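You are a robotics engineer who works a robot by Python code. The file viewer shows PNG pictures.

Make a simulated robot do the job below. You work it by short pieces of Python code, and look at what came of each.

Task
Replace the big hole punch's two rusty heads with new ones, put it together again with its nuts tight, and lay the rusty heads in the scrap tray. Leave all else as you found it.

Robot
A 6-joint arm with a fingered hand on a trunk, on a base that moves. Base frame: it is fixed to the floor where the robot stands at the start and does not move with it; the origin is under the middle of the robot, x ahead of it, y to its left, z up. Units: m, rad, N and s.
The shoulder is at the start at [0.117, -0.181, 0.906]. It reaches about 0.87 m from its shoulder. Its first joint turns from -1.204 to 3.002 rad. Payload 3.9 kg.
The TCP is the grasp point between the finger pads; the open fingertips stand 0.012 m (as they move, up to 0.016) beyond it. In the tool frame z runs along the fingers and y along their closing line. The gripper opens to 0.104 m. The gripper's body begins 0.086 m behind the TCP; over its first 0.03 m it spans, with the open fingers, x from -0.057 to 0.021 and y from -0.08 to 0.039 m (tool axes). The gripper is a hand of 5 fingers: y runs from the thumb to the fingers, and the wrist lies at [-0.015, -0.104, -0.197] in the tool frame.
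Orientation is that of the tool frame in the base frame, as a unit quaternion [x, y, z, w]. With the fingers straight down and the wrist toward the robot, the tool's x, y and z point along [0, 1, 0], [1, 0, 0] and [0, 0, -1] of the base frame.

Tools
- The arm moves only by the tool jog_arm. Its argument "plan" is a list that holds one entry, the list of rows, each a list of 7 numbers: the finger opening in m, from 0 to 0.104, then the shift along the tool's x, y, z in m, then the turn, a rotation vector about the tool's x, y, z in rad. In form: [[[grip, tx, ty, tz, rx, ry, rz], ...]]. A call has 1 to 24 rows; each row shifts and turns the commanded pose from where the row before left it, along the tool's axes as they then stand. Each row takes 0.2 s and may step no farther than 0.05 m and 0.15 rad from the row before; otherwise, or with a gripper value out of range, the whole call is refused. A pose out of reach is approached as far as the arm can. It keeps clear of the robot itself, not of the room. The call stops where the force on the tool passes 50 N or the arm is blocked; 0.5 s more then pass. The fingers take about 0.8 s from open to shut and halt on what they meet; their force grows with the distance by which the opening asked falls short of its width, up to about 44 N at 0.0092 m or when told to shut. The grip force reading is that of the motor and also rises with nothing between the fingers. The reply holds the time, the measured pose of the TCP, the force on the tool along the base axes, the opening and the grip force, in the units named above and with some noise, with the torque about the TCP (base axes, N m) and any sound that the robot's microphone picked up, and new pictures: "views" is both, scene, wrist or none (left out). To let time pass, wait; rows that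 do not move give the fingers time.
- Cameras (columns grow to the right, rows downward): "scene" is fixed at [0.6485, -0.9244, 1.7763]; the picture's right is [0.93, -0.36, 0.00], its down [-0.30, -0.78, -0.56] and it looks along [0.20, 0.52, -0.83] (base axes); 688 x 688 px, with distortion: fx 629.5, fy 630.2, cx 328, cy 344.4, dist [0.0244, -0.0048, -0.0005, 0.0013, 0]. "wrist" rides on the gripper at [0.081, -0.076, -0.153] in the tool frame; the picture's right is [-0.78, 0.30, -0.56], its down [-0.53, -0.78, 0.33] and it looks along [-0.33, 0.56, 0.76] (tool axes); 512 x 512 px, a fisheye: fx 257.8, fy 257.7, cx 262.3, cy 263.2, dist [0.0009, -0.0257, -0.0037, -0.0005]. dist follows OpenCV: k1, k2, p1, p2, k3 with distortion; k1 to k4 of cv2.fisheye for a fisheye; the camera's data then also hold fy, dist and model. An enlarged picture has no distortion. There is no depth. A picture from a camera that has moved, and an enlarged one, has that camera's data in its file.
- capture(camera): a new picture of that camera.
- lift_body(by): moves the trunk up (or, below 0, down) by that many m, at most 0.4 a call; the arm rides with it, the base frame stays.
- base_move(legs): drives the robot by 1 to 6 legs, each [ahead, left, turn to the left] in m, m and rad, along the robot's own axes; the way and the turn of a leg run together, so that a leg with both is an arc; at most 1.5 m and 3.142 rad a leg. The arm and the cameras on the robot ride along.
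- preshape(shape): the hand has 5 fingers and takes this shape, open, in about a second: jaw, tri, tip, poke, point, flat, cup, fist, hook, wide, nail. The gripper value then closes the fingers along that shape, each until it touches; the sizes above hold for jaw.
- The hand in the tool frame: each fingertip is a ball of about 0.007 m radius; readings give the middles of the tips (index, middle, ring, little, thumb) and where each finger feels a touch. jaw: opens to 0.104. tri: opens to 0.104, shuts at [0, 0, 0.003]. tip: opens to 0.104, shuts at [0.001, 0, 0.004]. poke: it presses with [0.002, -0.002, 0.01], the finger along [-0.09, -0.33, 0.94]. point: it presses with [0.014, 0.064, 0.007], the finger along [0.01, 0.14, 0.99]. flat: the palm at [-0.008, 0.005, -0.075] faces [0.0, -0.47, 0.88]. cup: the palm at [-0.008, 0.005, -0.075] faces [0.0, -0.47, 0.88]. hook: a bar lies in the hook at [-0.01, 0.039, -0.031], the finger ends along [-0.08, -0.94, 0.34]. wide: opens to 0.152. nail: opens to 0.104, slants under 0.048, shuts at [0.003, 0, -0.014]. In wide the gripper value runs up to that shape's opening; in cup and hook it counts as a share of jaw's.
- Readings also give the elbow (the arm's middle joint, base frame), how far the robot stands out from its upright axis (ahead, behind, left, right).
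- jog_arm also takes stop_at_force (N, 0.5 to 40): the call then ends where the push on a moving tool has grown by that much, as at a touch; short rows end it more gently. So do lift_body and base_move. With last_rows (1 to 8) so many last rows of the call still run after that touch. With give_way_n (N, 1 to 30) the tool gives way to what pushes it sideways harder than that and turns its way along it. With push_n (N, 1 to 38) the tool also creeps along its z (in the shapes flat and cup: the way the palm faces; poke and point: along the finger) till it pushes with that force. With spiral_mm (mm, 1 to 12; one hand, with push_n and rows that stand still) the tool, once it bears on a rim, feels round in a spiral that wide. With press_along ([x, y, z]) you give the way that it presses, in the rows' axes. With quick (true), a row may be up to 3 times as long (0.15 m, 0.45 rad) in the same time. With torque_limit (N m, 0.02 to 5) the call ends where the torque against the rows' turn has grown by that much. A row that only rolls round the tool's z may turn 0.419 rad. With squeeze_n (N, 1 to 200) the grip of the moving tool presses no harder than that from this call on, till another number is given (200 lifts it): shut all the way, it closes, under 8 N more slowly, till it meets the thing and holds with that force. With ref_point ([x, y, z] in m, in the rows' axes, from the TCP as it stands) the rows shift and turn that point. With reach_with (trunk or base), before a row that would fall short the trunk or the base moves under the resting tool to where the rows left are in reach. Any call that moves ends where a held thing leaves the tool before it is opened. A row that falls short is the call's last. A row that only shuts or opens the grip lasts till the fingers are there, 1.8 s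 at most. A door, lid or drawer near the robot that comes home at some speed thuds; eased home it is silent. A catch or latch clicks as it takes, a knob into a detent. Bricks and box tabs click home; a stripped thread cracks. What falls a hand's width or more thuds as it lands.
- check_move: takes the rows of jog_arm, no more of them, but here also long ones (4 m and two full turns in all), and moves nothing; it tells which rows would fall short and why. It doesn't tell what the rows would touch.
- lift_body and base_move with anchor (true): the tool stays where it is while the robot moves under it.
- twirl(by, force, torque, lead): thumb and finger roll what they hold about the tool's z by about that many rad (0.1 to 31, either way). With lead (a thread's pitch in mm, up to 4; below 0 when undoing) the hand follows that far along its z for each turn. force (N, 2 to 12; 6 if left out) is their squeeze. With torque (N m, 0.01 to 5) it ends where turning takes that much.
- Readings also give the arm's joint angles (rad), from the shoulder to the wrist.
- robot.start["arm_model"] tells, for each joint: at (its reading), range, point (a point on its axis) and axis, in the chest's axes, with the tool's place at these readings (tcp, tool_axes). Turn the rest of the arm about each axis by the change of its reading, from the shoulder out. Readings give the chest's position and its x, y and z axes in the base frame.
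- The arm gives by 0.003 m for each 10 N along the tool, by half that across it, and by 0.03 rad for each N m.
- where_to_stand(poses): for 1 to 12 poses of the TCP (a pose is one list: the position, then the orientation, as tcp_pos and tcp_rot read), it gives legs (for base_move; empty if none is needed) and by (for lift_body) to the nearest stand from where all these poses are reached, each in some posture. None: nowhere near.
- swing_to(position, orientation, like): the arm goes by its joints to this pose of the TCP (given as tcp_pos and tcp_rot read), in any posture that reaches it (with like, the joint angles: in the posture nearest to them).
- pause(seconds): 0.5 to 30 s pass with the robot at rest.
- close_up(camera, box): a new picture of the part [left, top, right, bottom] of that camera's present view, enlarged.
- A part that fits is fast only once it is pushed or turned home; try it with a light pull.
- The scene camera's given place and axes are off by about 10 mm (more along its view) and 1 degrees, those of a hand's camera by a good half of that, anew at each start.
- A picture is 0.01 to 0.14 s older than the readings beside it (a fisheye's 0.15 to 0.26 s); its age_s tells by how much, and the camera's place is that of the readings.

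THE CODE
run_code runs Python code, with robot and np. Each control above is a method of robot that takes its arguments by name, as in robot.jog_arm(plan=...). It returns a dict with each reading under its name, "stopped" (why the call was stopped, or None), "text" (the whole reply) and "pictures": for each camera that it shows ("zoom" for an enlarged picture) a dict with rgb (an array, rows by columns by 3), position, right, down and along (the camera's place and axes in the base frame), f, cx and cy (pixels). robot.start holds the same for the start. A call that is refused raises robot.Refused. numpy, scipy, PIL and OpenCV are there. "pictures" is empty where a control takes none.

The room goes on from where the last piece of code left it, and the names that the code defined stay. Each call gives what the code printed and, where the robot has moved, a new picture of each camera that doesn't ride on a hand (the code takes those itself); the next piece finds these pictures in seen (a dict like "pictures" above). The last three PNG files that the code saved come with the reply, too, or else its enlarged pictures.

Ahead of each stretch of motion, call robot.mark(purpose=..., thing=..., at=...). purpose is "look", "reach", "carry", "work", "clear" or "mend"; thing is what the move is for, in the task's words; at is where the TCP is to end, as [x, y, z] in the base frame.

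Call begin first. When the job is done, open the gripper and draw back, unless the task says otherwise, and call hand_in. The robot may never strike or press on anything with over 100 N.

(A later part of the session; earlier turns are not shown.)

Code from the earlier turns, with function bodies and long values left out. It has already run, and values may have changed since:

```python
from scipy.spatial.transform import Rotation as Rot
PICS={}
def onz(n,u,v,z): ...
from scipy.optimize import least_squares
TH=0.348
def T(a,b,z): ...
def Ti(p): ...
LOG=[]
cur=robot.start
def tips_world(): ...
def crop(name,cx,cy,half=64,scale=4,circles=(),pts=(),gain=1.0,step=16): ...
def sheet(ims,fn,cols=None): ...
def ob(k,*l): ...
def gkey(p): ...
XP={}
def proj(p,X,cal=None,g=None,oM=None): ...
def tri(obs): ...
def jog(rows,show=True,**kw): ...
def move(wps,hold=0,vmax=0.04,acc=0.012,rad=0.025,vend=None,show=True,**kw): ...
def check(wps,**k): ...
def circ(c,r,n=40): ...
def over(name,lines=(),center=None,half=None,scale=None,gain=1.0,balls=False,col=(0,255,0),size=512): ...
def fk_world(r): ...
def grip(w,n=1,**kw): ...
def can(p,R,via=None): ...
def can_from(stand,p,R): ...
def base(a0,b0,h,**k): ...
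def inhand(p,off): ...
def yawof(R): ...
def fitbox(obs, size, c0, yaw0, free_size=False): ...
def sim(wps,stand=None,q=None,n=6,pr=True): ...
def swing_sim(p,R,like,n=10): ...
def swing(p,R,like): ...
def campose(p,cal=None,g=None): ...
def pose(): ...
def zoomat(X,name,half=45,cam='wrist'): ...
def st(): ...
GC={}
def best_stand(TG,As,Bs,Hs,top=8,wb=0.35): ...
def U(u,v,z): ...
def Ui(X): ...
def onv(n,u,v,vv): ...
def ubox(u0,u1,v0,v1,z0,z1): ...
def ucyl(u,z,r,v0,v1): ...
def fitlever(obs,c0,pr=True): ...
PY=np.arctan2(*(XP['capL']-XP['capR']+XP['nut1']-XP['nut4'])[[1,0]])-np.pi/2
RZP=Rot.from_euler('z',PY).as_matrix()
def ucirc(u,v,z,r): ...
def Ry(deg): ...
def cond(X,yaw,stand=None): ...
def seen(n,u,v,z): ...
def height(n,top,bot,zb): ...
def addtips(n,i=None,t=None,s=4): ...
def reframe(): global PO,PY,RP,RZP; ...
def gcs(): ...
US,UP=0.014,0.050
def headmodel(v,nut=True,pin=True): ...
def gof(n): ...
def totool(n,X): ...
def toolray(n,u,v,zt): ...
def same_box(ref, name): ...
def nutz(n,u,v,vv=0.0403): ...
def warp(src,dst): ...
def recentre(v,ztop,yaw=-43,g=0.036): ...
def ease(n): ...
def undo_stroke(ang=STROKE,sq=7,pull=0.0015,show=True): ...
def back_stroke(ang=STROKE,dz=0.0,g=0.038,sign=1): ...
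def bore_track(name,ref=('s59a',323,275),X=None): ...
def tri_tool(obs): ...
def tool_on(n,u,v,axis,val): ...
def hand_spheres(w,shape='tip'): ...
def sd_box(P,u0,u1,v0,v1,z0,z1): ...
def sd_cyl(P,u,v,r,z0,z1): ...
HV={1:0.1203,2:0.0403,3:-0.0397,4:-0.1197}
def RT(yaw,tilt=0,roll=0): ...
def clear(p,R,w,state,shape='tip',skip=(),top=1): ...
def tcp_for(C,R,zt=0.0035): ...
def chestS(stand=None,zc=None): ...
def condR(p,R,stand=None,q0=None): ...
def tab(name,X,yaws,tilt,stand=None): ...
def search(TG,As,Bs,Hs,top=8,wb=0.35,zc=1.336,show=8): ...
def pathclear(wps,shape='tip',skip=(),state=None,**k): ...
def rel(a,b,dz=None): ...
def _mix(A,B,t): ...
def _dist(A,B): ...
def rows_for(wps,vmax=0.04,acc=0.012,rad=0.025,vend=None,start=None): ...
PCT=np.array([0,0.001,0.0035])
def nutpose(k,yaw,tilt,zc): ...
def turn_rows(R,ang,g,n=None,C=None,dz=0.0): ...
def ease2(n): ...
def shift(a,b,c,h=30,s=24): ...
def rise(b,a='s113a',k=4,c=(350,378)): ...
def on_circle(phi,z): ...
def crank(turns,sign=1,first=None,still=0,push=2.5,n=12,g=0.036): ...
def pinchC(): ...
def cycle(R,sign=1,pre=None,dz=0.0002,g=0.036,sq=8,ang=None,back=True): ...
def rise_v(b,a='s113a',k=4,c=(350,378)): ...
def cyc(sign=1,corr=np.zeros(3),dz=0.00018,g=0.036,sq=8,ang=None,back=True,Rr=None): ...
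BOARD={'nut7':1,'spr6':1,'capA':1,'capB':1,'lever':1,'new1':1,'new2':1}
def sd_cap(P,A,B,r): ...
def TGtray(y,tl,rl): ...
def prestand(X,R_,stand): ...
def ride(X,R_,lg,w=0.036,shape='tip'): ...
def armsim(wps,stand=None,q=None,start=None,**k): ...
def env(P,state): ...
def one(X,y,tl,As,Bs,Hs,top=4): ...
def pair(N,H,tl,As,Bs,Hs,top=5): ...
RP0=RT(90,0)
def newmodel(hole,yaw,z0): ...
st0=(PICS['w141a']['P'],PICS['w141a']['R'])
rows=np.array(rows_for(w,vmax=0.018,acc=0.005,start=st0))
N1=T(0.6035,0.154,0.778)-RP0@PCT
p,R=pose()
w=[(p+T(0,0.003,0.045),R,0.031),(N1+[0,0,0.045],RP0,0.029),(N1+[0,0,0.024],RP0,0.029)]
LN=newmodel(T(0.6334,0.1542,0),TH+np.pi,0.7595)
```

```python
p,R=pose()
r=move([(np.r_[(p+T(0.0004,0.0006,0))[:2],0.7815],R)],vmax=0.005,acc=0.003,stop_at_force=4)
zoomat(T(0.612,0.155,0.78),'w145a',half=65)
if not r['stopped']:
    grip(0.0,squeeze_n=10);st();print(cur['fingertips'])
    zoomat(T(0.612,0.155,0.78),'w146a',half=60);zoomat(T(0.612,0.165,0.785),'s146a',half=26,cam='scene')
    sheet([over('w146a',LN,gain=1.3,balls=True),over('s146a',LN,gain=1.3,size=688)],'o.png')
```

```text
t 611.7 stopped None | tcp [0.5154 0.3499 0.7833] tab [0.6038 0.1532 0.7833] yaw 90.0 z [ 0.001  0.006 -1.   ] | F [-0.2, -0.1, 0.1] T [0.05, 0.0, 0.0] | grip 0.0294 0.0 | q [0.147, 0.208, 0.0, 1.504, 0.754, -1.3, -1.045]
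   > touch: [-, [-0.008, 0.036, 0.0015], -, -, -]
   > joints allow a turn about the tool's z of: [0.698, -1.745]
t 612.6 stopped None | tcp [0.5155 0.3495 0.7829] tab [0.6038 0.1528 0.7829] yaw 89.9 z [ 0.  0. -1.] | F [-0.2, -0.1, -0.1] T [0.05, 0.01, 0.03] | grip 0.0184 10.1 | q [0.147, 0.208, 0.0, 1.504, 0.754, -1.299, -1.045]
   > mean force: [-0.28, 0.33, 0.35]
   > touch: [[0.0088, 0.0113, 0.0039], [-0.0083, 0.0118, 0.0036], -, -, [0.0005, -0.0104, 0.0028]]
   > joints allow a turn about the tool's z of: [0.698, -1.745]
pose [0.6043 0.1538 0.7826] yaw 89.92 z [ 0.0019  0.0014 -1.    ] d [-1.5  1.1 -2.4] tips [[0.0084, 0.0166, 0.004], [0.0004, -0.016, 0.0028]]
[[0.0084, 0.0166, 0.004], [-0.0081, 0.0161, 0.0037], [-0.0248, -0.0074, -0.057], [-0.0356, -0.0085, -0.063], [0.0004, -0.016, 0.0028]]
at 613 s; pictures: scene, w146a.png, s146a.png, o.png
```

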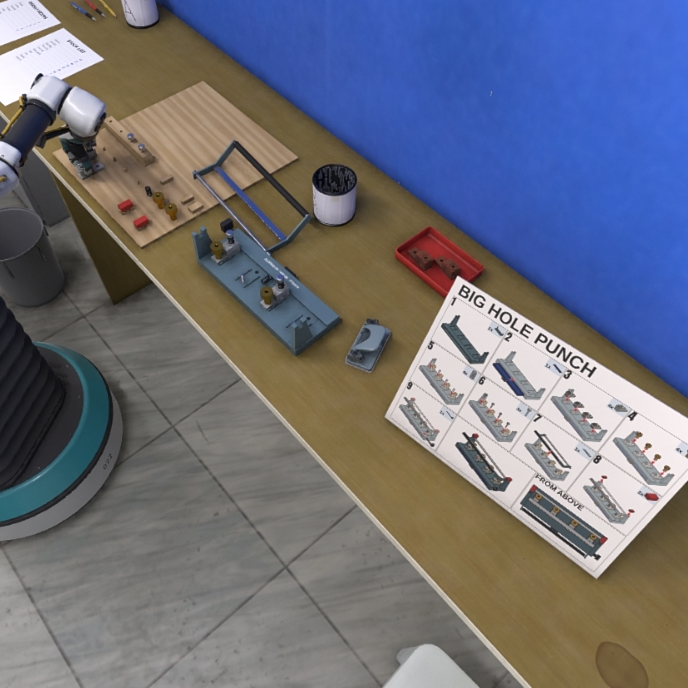

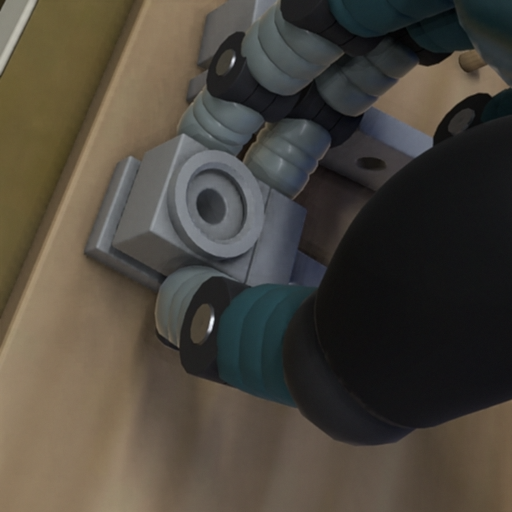

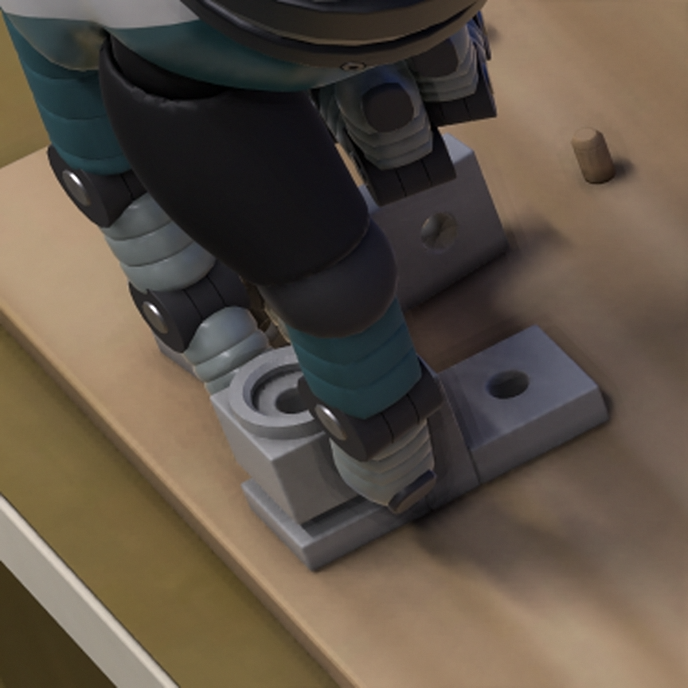

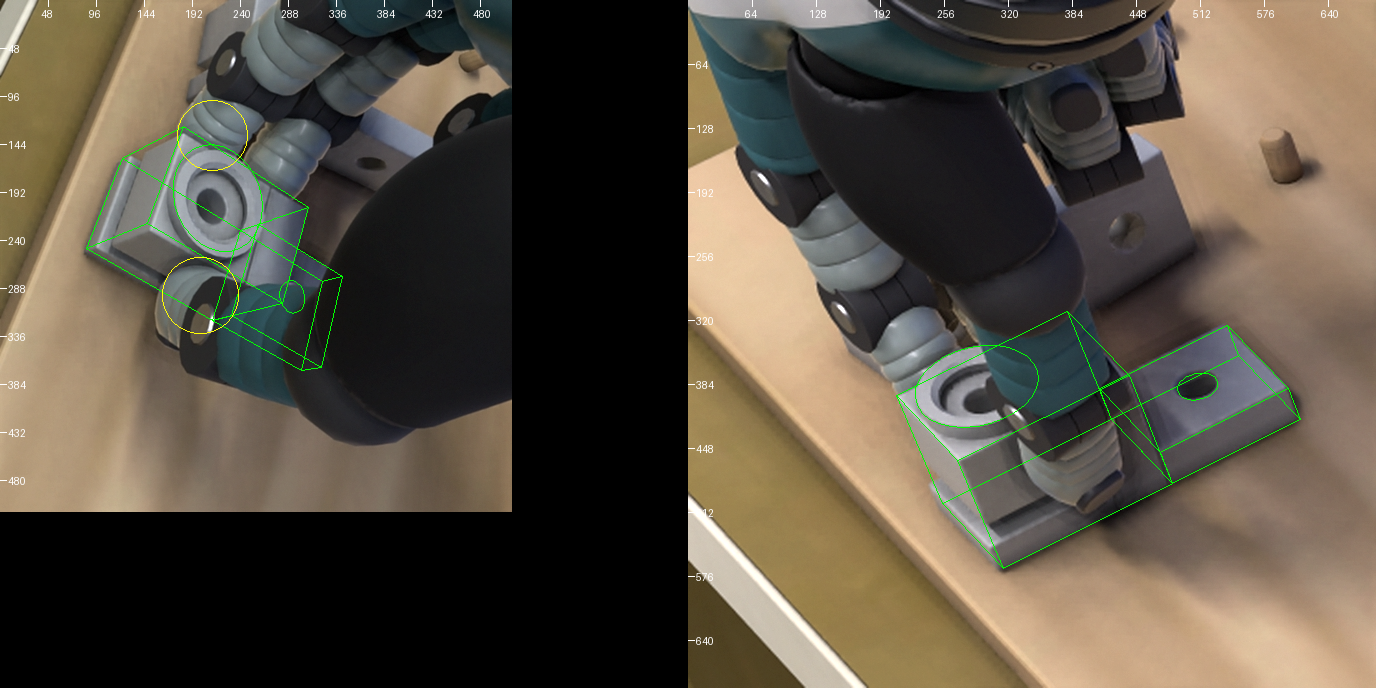

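```python
HM={'ring':(0.036,0,0.0274),'hole':(0,0,0.007),'fL':(0.0468,0.011,0.0243),'fR':(0.0468,-0.011,0.0243),'bL':(0.0135,0.011,0.0243),'bR':(0.0135,-0.011,0.0243),
    'ftL':(0.0475,0.011,0.0065),'ftR':(0.0475,-0.011,0.0065),'fbL':(0.0475,0.011,0.0),'fbR':(0.0475,-0.011,0.0),'tL':(-0.012,0.011,0.007),'tR':(-0.012,-0.011,0.007),'tbL':(-0.012,0.011,0),'tbR':(-0.012,-0.011,0)}
def fithead(obs,X0,yaw0,sig=(0.02,0.02,0.001,0.02,0.02,0.1),pr=True):
    """pose of a head (origin: underside at the stud hole) from picture points; sig: priors on x,y,z,roll,pitch,yaw"""
    def g(x): return X0+x[:3],Rot.from_euler('z',yaw0).as_matrix()@Rot.from_rotvec(x[3:]).as_matrix()
    def f(x):
        X,R=g(x);return np.r_[np.concatenate([(proj(n,X+R@np.array(HM[k]))[0]-[u,v])/1.5 for n,k,u,v in obs]),x/np.array(sig)]
    s=least_squares(f,np.zeros(6),x_scale=1e-3);X,R=g(s.x)
    if pr: print('head origin table',Ti(X).round(4),'punch',Ui(X).round(4),'roll,pitch,yaw',np.degrees(s.x[3:]).round(2),'res',(s.fun[:-6]*1.5).round(1))
    return X,R
sheet([crop('w146a',200,210,128,3,gain=1.4)],'o.png')
X,Rh_=fithead([('w146a','ring',216,204),('w146a','fR',183,134),('w146a','fL',146,230),('w146a','bR',305,210),('w146a','fbL',85,251)],T(0.6334,0.1542,0.7595),TH+np.pi)
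p,R=pose();HT=(R.T@(X-p),R.T@Rh_);print(HT[0].round(4),Rot.from_matrix(HT[1]).as_euler('xyz',degrees=True).round(1))
def tcp_for_head(k,zb):
    Rw=RZP@HT[1].T;return U(US,HV[k],zb)-Rw@HT[0],Rw
pH,RH=tcp_for_head(2,0.8005);print(Ui(pH),np.degrees(yawof(RH)-TH))
BOARD['new1']=0
w=[(p+[0,0,0.10],R),(T(0.69,-0.10,0.897),RT(0,0)),(pH+[0,0,0.072],RH),(pH,RH)]
armsim(w,vmax=0.044);print(pathclear(w,'tri'));check(w,vmax=0.044)
```

```text
head origin table [0.6346 0.1545 0.7581] punch [-0.0186  0.5498  0.7581] roll,pitch,yaw [-0.85  0.42  0.45] res [ 1.  -1.  -1.4 -1.3  0.2  0.5  1.9  0.9 -1.4  0.7]
[-0.0303  0.0007  0.0246] [179.2  -0.3  -0.5]
[0.0441 0.0404 0.8253] -88.48379294245619
rows 28 sheet 0.472 sv 0.042 body 0.27 dq 0.19 lowest joint 0.948 [ 0.07  0.8   0.    0.99  0.21 -1.38  1.88]
(30, (19.0, 'stud2', 'middle'))
28 every row is in reach
fingertips at the last pose, as now bent (base frame): [[0.797, -0.071, 0.893], [0.784, -0.079, 0.893], [0.757, -0.069, 0.954], [0.747, -0.074, 0.96], [0.773, -0.047, 0.894]]
at 613 s; pictures: scene, o.png
```

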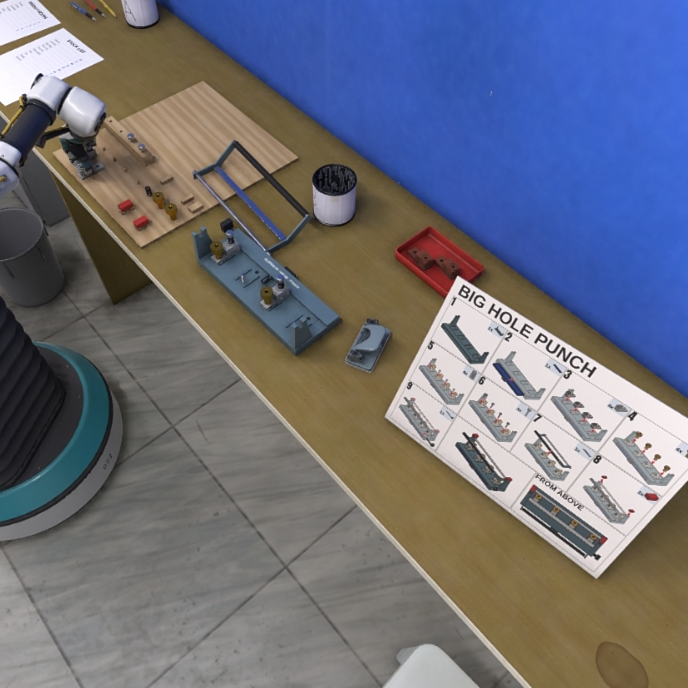

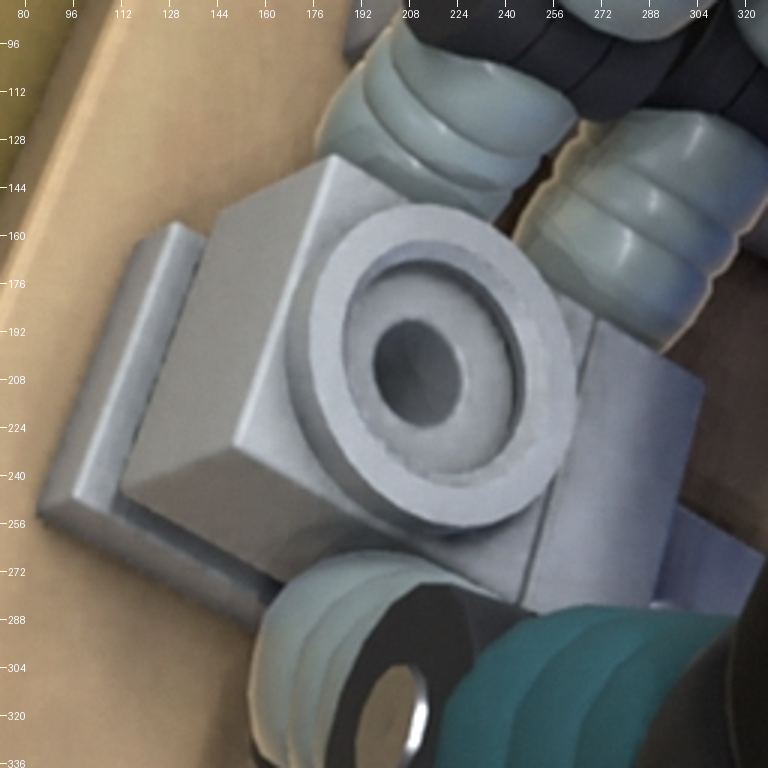

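```python
robot.mark(purpose='carry',thing='first new head',at=[float(x) for x in tcp_for_head(2,0.774)[0]])
RH=RT(-88,0);pH=U(US,HV[2],0.8005)-RH@HT[0]
w=[(p+[0,0,0.085],R),(T(0.69,-0.10,0.893),RT(0,0)),(pH+[0,0,0.066],RH),(pH,RH)]
rows=rows_for(w,vmax=0.044,acc=0.009,vend=0.006);print(len(rows),pathclear(w,'tri',vmax=0.044))
r=jog(rows[:7],show=False);r=jog(rows[7:]+[[0.0,0,0,0,0,0,0]]*(24-len(rows[7:])>=1)) if not r['stopped'] else r
st()
zoomat(U(0.04,HV[2],0.805),'w147a',half=75);zoomat(U(0.03,HV[2],0.805),'s147a',half=28,cam='scene')
```

```text
29 (27, (18.8, 'stud2', 'middle'))
t 620.1 stopped None | tcp [ 0.7933 -0.086   0.8254] tab [ 0.7164 -0.3514  0.8254] yaw -87.9 z [ 0.004 -0.001 -1.   ] | F [-1.5, 0.0, -2.1] T [-0.01, -0.02, 0.0] | grip 0.0181 10.4 | q [0.051, 0.799, 0.0, 1.026, 0.202, -1.401, 1.892]
   > touch: [[0.0077, 0.012, 0.0043], [-0.0091, 0.012, 0.0033], -, -, [-0.0006, -0.0107, 0.0034]]
   > joints allow a turn about the tool's z of: [0.349, -1.396]
pose [ 0.7155 -0.3512  0.825 ] yaw -87.96 z [ 0.0006  0.0004 -1.    ] d [-1.  -1.9 -1.2] tips [[0.0074, 0.0158, 0.0044], [-0.0012, -0.0167, 0.0035]]
at 620 s; pictures: scene, w147a.png, s147a.png
```

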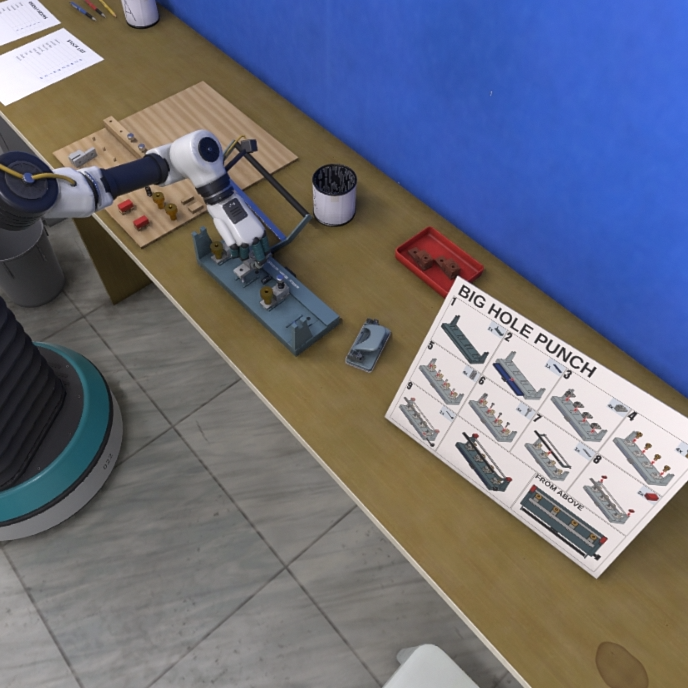

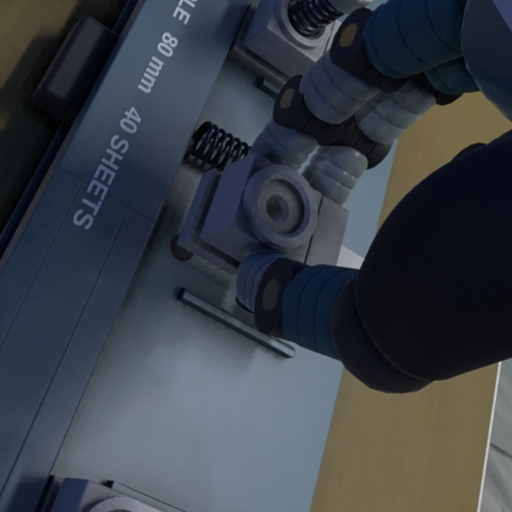

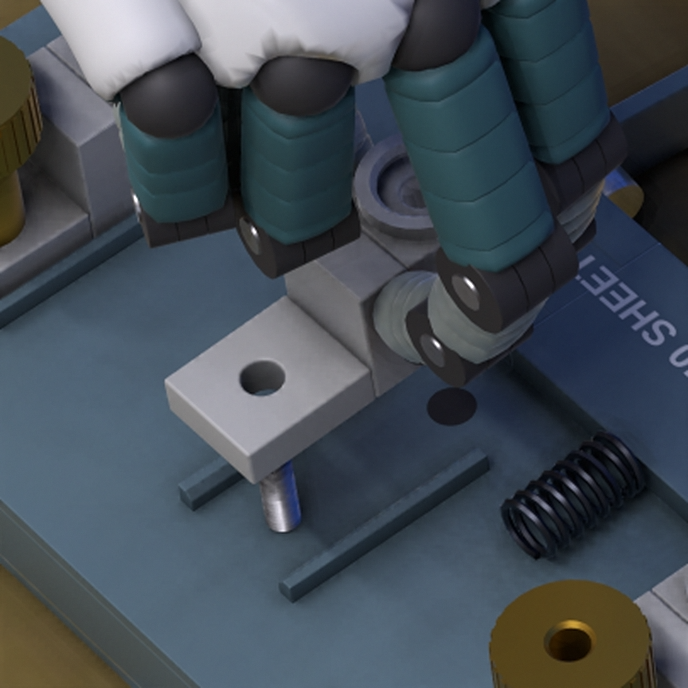

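```python
print('stud base',Ui(onz('s147a',284,519,0.774)).round(4),'die',Ui(onz('s147a',452,406,0.774)).round(4),'die wrist',Ui(onz('w147a',183,247,0.774)).round(4))
print('right rail',Ui(onz('s147a',287,583,0.777)).round(4),Ui(onz('s147a',484,457,0.777)).round(4),'left rail rear',Ui(onz('s147a',185,489,0.777)).round(4),'wrist left rail',Ui(onz('w147a',183,292,0.777)).round(4),Ui(onz('w147a',291,350,0.777)).round(4))
sheet([crop('w147a',265,215,96,4,gain=2.2),crop('s147a',290,400,192,2,gain=1.5,step=32)],'o.png')
```

```text
stud base [0.0139 0.0405 0.774 ] die [0.0497 0.0405 0.774 ] die wrist [0.0485 0.0406 0.774 ]
right rail [0.0046 0.0273 0.777 ] [0.0453 0.0262 0.777 ] left rail rear [0.0045 0.0545 0.777 ] wrist left rail [0.0445 0.054  0.777 ] [0.0034 0.0538 0.777 ]
at 620 s; pictures: o.png
```

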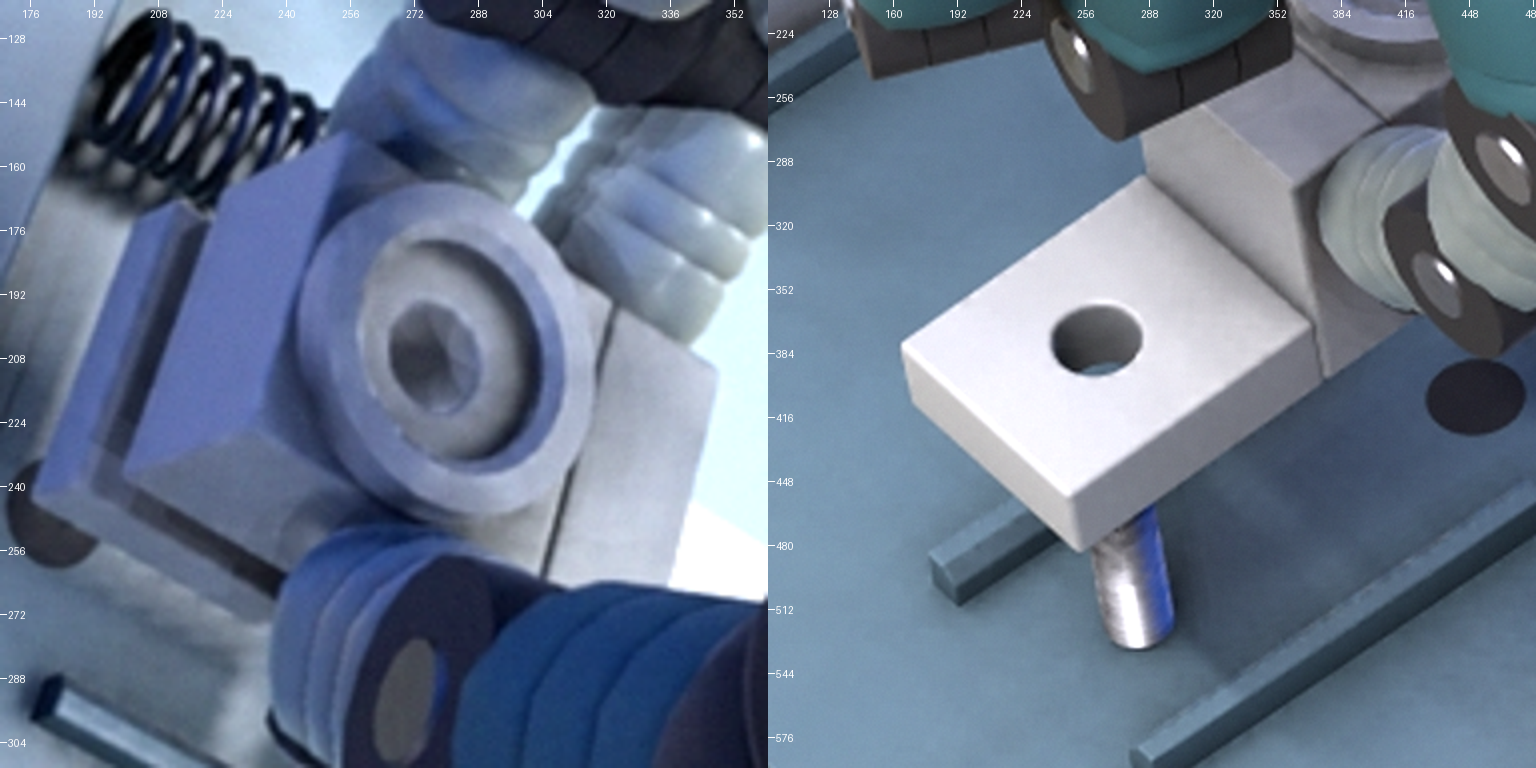

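```python
def setg(n,dpunch):
    campose(PICS[n]);GC[gkey(PICS[n])]=np.r_[0,0,0,RZP@np.array(dpunch)]
setg('w147a',(0.0011,0.0001,0))
obs=[('w147a','ring',282,205),('w147a','fR',254,152),('w147a','fL',234,226),('w147a','bR',348,211),('w147a','fbL',176,242),('w147a','ftL',187,243),
     ('s147a','hole',262,377),('s147a','tL',164,380),('s147a','tR',249,455),('s147a','tbR',254,484),('s147a','bR',361,301)]
X,Rh_=fithead(obs,U(US,HV[2],0.8005),PY,sig=(0.02,0.02,0.003,0.05,0.05,0.1))
print('bR',Ui(tri([('w147a',348,211),('s147a',361,301)])[0]).round(4))
print('hole by scene at z',[(z,Ui(onz('s147a',262,377,z)).round(4)) for z in (0.807,0.808,0.809)])
```

```text
head origin table [ 0.6869 -0.3524  0.8013] punch [0.0156 0.0415 0.8013] roll,pitch,yaw [ 1.27 -1.21  0.84] res [ 1.2  0.4  0.5 -1.  -4.8  0.9  2.2  1.3  0.6  3.5  2.2 -2.5  2.1 -0.2 -0.2 -1.8  0.5  1.3  0.8 -1.1 -1.3  1.9]
bR [0.0294 0.0302 0.8255]
hole by scene at z [(0.807, array([0.0158, 0.0424, 0.807 ])), (0.808, array([0.0153, 0.0417, 0.808 ])), (0.809, array([0.0149, 0.041 , 0.809 ]))]
at 620 s; pictures: none, as the robot has not moved
```

```python
for z in (0.8285,0.8295): print('ring',Ui(onz('w147a',282,205,z)).round(4))
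a=Ui(onz('s147a',249,455,0.8083));b=Ui(onz('s147a',368,370,0.8088));c=Ui(onz('s147a',164,380,0.8083));d=Ui(onz('s147a',286,297,0.8088));print(a,b,c,d)
print(np.degrees(np.arctan2(*(b-a)[[1,0]])),np.degrees(np.arctan2(*(d-c)[[1,0]])),np.degrees(np.arctan2(*(c-a)[[1,0]]))-90)
e=Ui(onz('w147a',176,242,0.802));f=Ui(onz('w147a',236,274,0.802));print(e,f,np.degrees(np.arctan2(*(e-f)[[1,0]])))
print('ring scene',Ui(onz('s147a',404,182,0.8292)).round(4))
sheet([over('s147a',[np.array(l) for l in newmodel(X,PY+np.radians(0.5),X[2])],gain=1.4,size=688),over('w147a',newmodel(X,PY+np.radians(0.5),X[2]),gain=2,center=(265,215),half=128,size=768)],'o.png')
```

```text
ring [0.0509 0.0409 0.8285]
ring [0.0514 0.0415 0.8295]
[0.0035 0.03   0.8083] [0.0286 0.0306 0.8088] [0.0031 0.0518 0.8083] [0.0284 0.0518 0.8088]
1.3368340914428762 0.18135520821494644 1.1289766471197993
[0.0633 0.0522 0.802 ] [0.0436 0.0516 0.802 ] 1.5239993959638611
ring scene [0.0484 0.0426 0.8292]
at 620 s; pictures: o.png
```

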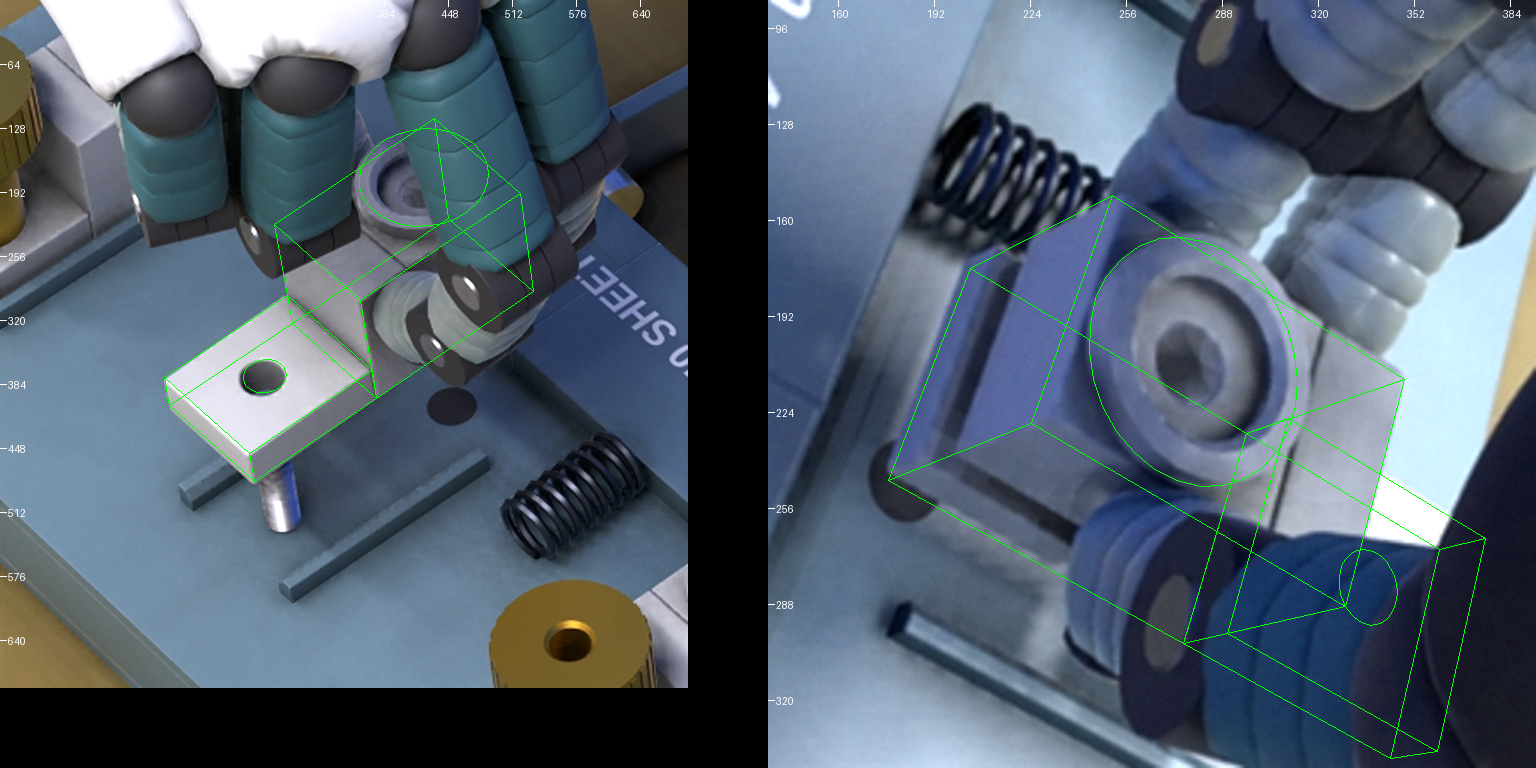

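```python
p,R=pose();q=p+RZP@np.array([-0.0012,-0.0007,0]);R2=Rot.from_euler('z',np.radians(-0.3)).as_matrix()@R
r=move([(q+[0,0,-0.002],R2),(q+[0,0,-0.029],R2)],vmax=0.004,acc=0.002,rad=0.001,stop_at_force=4);st()
zoomat(U(0.04,HV[2],0.79),'w148a',half=75);zoomat(U(0.03,HV[2],0.795),'s148a',half=28,cam='scene')
sheet([over('s148a',headmodel(0.04,False,False),gain=1.4,size=688),over('w148a',headmodel(0.04,False,False),gain=2)],'o.png')
```

```text
t 622.7 stopped None | tcp [ 0.7931 -0.0881  0.7966] tab [ 0.7155 -0.3533  0.7966] yaw -87.9 z [ 0.005 -0.003 -1.   ] | F [0.6, 1.3, 2.2] T [-0.01, -0.02, 0.04] | grip 0.0182 10.4 | q [0.126, 0.738, 0.0, 0.871, 0.126, -1.304, 1.868]
   > touch: [[0.0084, 0.0112, 0.0044], [-0.0094, 0.0118, 0.0031], -, -, [-0.0013, -0.0109, 0.0027]]
   > joints allow a turn about the tool's z of: [0.349, -1.396]
pose [ 0.7152 -0.3527  0.7968] yaw -87.87 z [ 0.0012 -0.0018 -1.    ] d [-0.4 -1.4  1. ] tips [[0.0074, 0.0158, 0.0044], [-0.0012, -0.0167, 0.0035]]
at 623 s; pictures: scene, w148a.png, s148a.png, o.png
```

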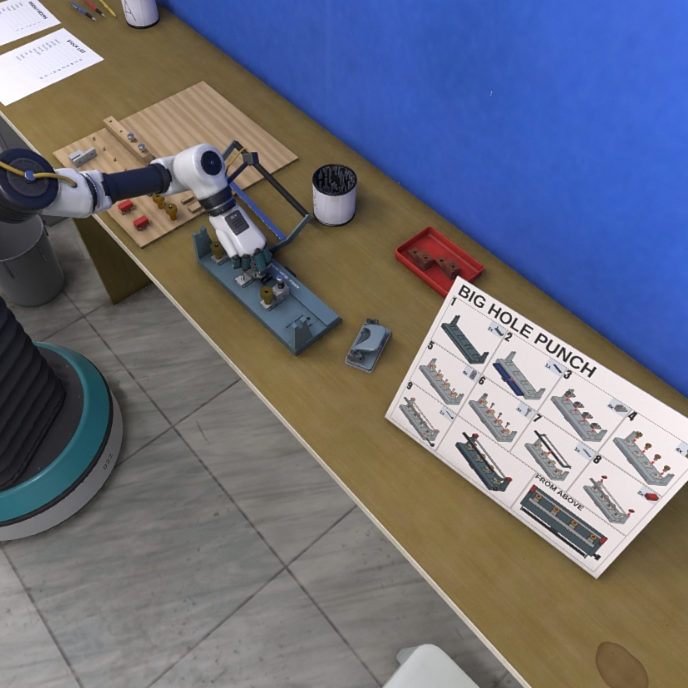

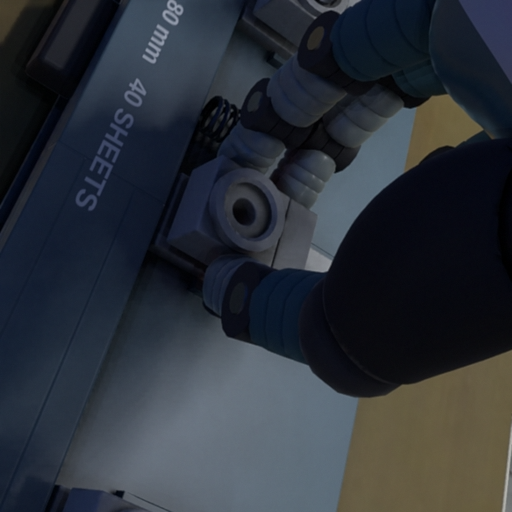

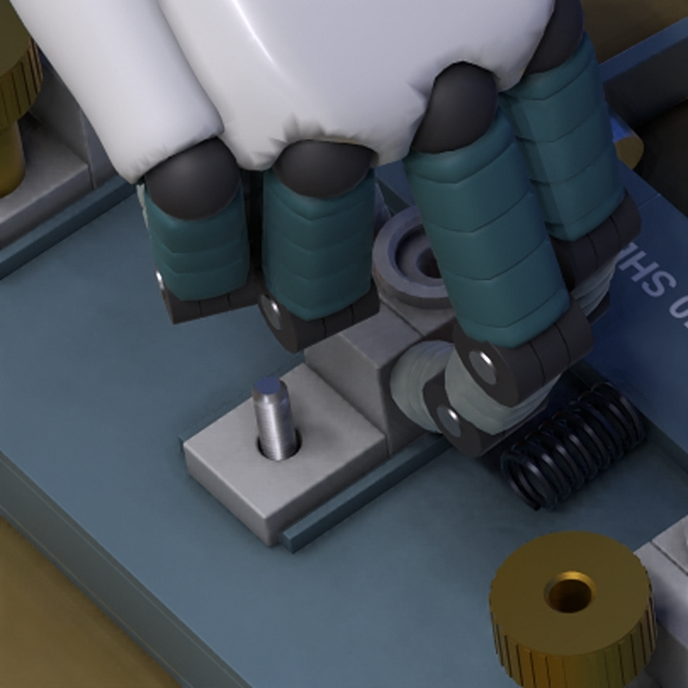

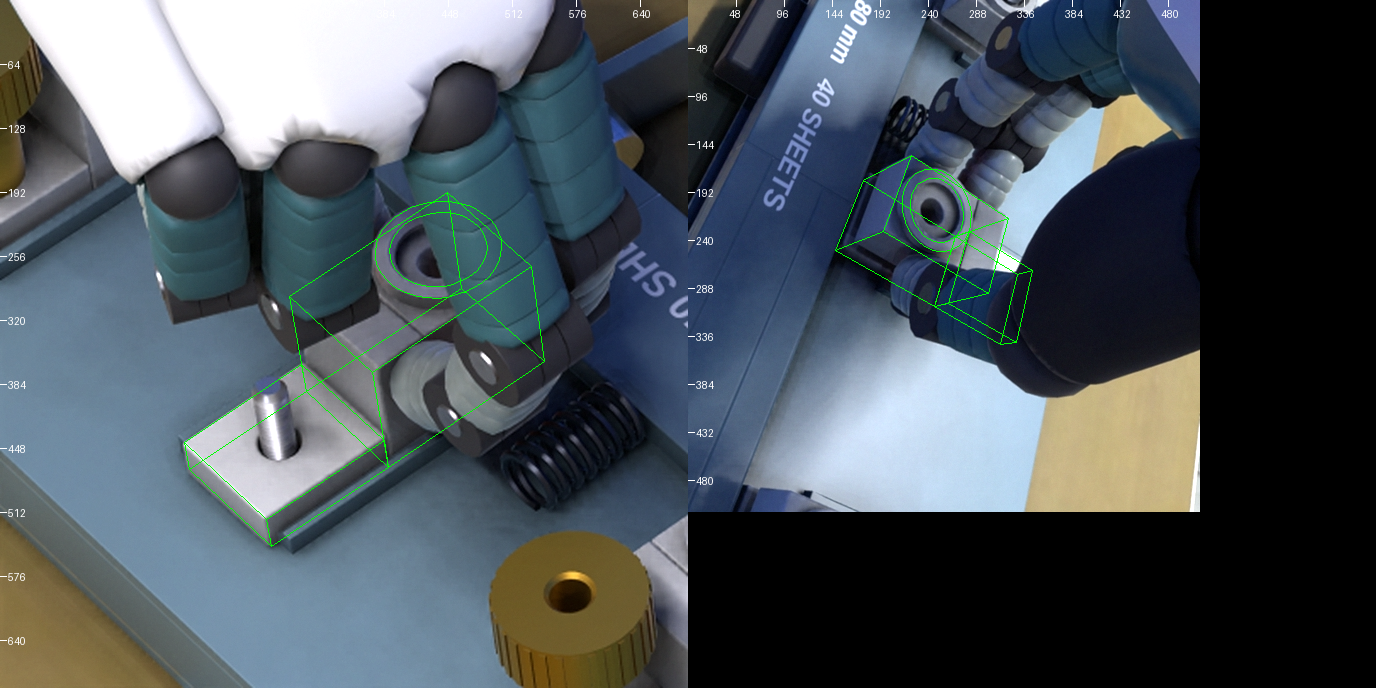

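```python
SEAT2=pose()
robot.mark(purpose='clear',thing='first new head',at=[float(x) for x in SEAT2[0]+[0,0,0.07]])
grip(0.028);st()
STATE={2:'h',4:'','fallen':1}
zoomat(U(0.03,HV[2],0.795),'s149a',half=28,cam='scene')
zoomat(T(0.62,0.20,0.775),'s149b',half=24,cam='scene')
```

```text
t 624.1 stopped None | tcp [ 0.793  -0.0877  0.7949] tab [ 0.7156 -0.3529  0.7949] yaw -87.9 z [ 0.002 -0.002 -1.   ] | F [0.1, -0.1, 0.3] T [0.0, 0.0, -0.01] | grip 0.0277 0.2 | q [0.131, 0.737, 0.0, 0.862, 0.124, -1.299, 1.866]
   > mean force: [0.48, 0.11, 0.66]
   > joints allow a turn about the tool's z of: [0.349, -1.396]
pose [ 0.7149 -0.3525  0.7946] yaw -87.85 z [ 0.001  -0.0015 -1.    ] d [-0.5 -1.8 -0.6] tips [[0.008, 0.0214, 0.0043], [-0.0011, -0.022, 0.0022]]
at 624 s; pictures: scene, s149a.png, s149b.png
```

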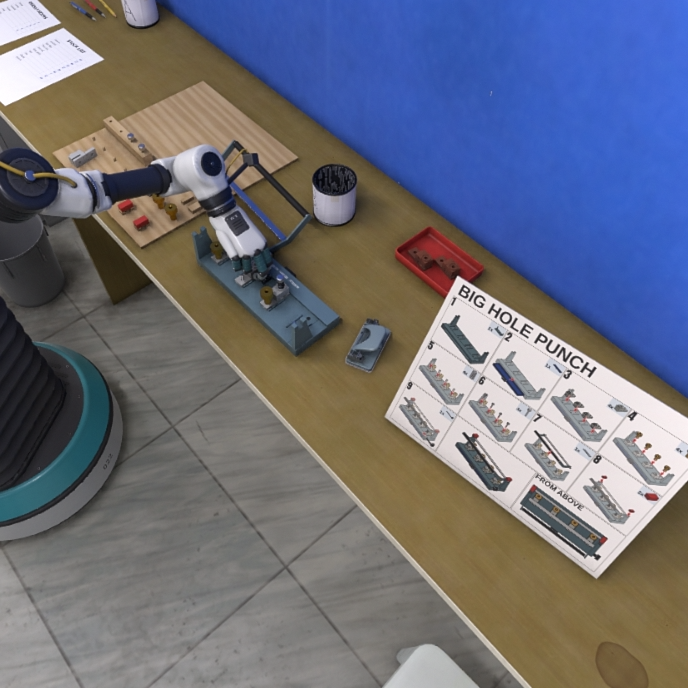

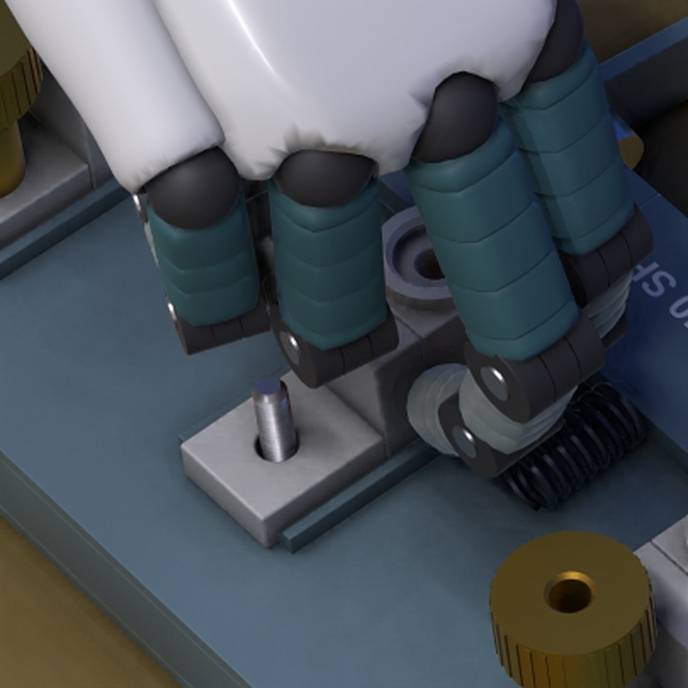

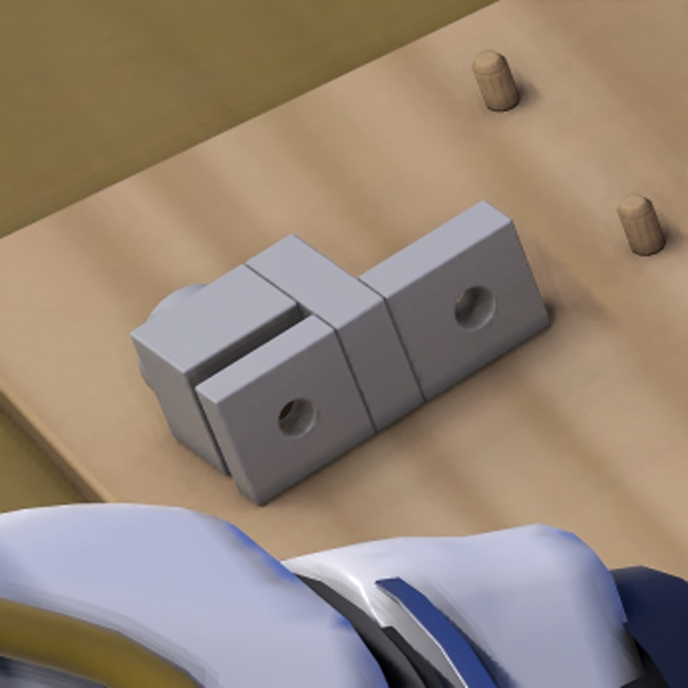

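```python
E0=onz('s149b',262,504,0.759);E1=onz('s149b',549,323,0.759);print(Ti(E0),Ti(E1),Ti(onz('s149b',217,403,0.781)),Ti(onz('s149b',511,221,0.781)))
Bk=onz('s149b',294,235,0.781);Bm=onz('s149b',245,265,0.781);print(Ti(Bk),Ti(Bm),Ti(onz('s149b',131,336,0.781)))
ea=(E1-E0)/np.linalg.norm(E1-E0);eb=np.cross([0,0,1.],ea);print(np.degrees(np.arctan2(ea[1],ea[0])-TH),(Bk-E0)@ea,(Bk-E0)@eb)
def BP(s,h,l=None): return E0+ea*((Bk-E0)@ea-0.005 if l is None else l)+eb*s+[0,0,h]
OPEN=0.075;MT=np.array([-0.0088,OPEN/2+0.007,0.004])
RK=RT(76,0)
def tcpM(s,h): return BP(s,h)-RK@MT
p,R=pose()
w=[(p+[0,0,0.09],R,0.028),(T(0.68,-0.10,0.885),RT(-5,0),0.05),(tcpM(0.039,0.075),RK,OPEN),(tcpM(0.039,0.04),RK,OPEN)]
armsim(w+[(tcpM(0.039,0.018),RK),(tcpM(0.004,0.032),RK)],vmax=0.044);print(pathclear(w,'tri',vmax=0.044));check(w,vmax=0.044)
print(Ti(tcpM(0.039,0.018)),Ti(tcpM(0.039,0.018)+RK@np.array([0,-OPEN/2-0.008,0.003])))
```

```text
[0.5963 0.1881 0.759 ] [0.6542 0.1969 0.759 ] [0.5957 0.187  0.781 ] [0.6541 0.1956 0.781 ]
[0.6251 0.2159 0.781 ] [0.6154 0.2145 0.781 ] [0.5928 0.2109 0.781 ]
8.600994954005225 0.03270097491903575 0.02314401706085572
rows 26 sheet 0.473 sv 0.049 body 0.13 dq 0.20 lowest joint 0.939 [ 0.08  0.17  0.    1.61  0.61 -1.22 -0.78]
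(25, (3.0, 'head2', 'thumb'))
25 every row is in reach
fingertips at the last pose, as now bent (base frame): [[0.491, 0.404, 0.812], [0.508, 0.406, 0.812], [0.527, 0.38, 0.873], [0.539, 0.379, 0.879], [0.504, 0.362, 0.813]]
[0.5985 0.1898 0.781 ] [0.5875 0.1456 0.778 ]
at 624 s; pictures: scene
```

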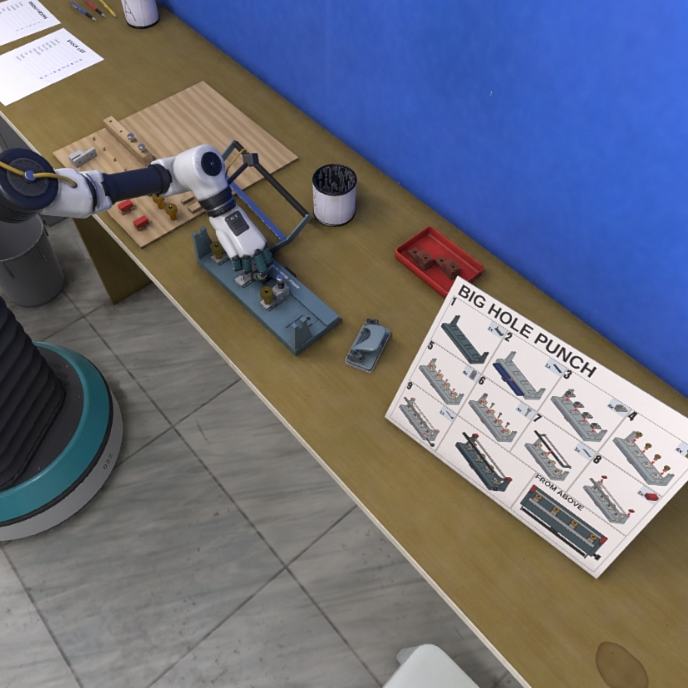

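```python
robot.mark(purpose='mend',thing='second new head',at=[float(x) for x in tcpM(0.004,0.032)])
w=[(p+[0,0,0.085],R,0.028),(T(0.68,-0.10,0.882),RT(-5,0),0.05),(tcpM(0.039,0.075),RK,OPEN),(tcpM(0.039,0.045),RK,OPEN)]
print(len(rows_for(w,vmax=0.0445,acc=0.016,vend=0.01)),pathclear(w,'tri',vmax=0.0445,acc=0.016,vend=0.01))
move(w,vmax=0.0445,acc=0.016,vend=0.01);st();print(cur['fingertips'])
zoomat(BP(0.02,0.025),'w150a',half=75);zoomat(BP(0.02,0.03),'s150a',half=30,cam='scene')
tw=tips_world();d=tw[1]-E0;print('middle tip l,s,h',d@ea,d@eb,d[2]);d=tw[0]-E0;print('index',d@ea,d@eb,d[2])
```

```text
24 (24, (3.1, 'head2', 'thumb'))
t 629.4 stopped None | tcp [0.5006 0.384  0.8089] tab [0.6015 0.1903 0.8089] yaw 75.6 z [-0.002 -0.004 -1.   ] | F [-0.8, 0.0, 0.5] T [0.0, -0.01, 0.0] | grip 0.0752 0.1 | q [0.129, 0.08, 0.0, 1.616, 0.508, -1.262, -0.752]
   > joints allow a turn about the tool's z of: [0.349, -2.094]
pose [0.6022 0.1913 0.8093] yaw 75.63 z [-0.0027 -0.0014 -1.    ] d [-2.1  2.1 -1.1] tips [[0.009, 0.0447, 0.0039], [0.0001, -0.045, 0.0029]]
[[0.009, 0.0447, 0.0039], [-0.009, 0.0437, 0.004], [-0.0254, -0.007, -0.0559], [-0.0352, -0.0086, -0.0617], [0.0001, -0.045, 0.0029]]
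middle tip l,s,h 0.03166074266094891 0.038975095019980574 0.04620225212337514
index 0.015478170815918691 0.04691958597323184 0.04634165073937646
at 629 s; pictures: scene, w150a.png, s150a.png
```

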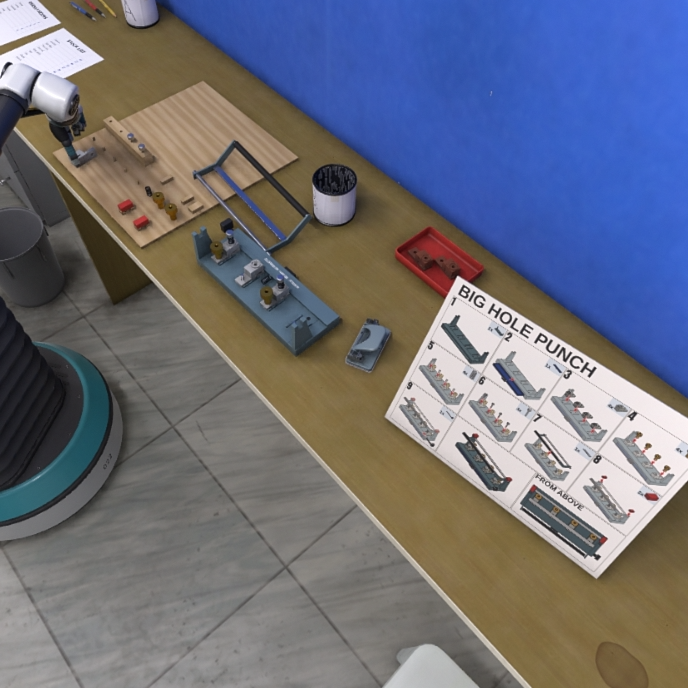

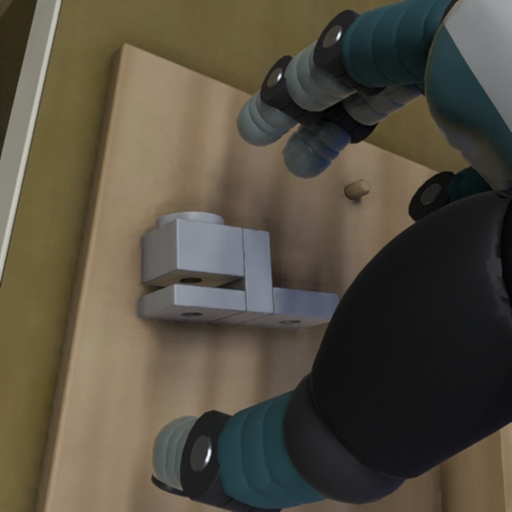

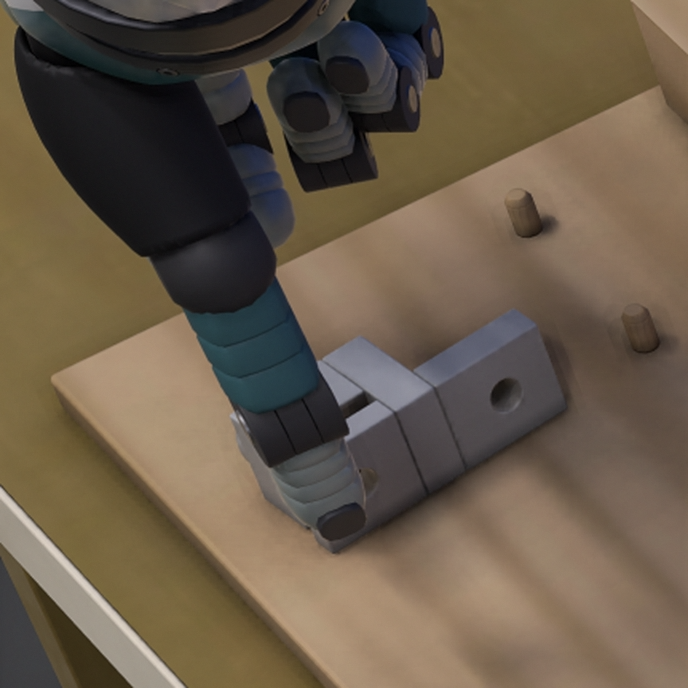

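```python
dB=onz('w150a',268,232,0.781)-Bk;print('wrist vs scene',dB@ea,dB@eb)
MT=np.array([-0.009,0.0437,0.004]);off=dB*[1,1,0]*0.7
w=[(tcpM(0.036,0.030)+off,RK),(tcpM(0.036,0.0165)+off,RK),(tcpM(0.030,0.0168)+off,RK),(tcpM(0.021,0.024)+off,RK),(tcpM(0.012,0.029)+off,RK),(tcpM(0.004,0.032)+off,RK)]
r=move(w,hold=2,vmax=0.005,acc=0.003,rad=0.003,stop_at_force=6);st()
zoomat(BP(0.0,0.025),'w151a',half=75);zoomat(BP(0.0,0.02),'s151a',half=30,cam='scene')
```

```text
wrist vs scene 0.001458392488004665 -0.00019247694536122424
t 633.5 stopped None | tcp [0.515  0.3516 0.795 ] tab [0.604  0.1549 0.795 ] yaw 76.0 z [-0.004 -0.004 -1.   ] | F [-0.5, 0.3, -0.2] T [0.0, 0.0, 0.03] | grip 0.0755 0.0 | q [0.08, 0.173, 0.0, 1.616, 0.613, -1.218, -0.777]
   > mean force: [0.02, 0.0, -0.01]
   > joints allow a turn about the tool's z of: [0.524, -2.269]
pose [0.6043 0.1558 0.795 ] yaw 75.93 z [-0.0041  0.0006 -1.    ] d [-0.8  1.6 -1.3] tips [[0.009, 0.0447, 0.0039], [0.0001, -0.045, 0.0029]]
at 633 s; pictures: scene, w151a.png, s151a.png
```

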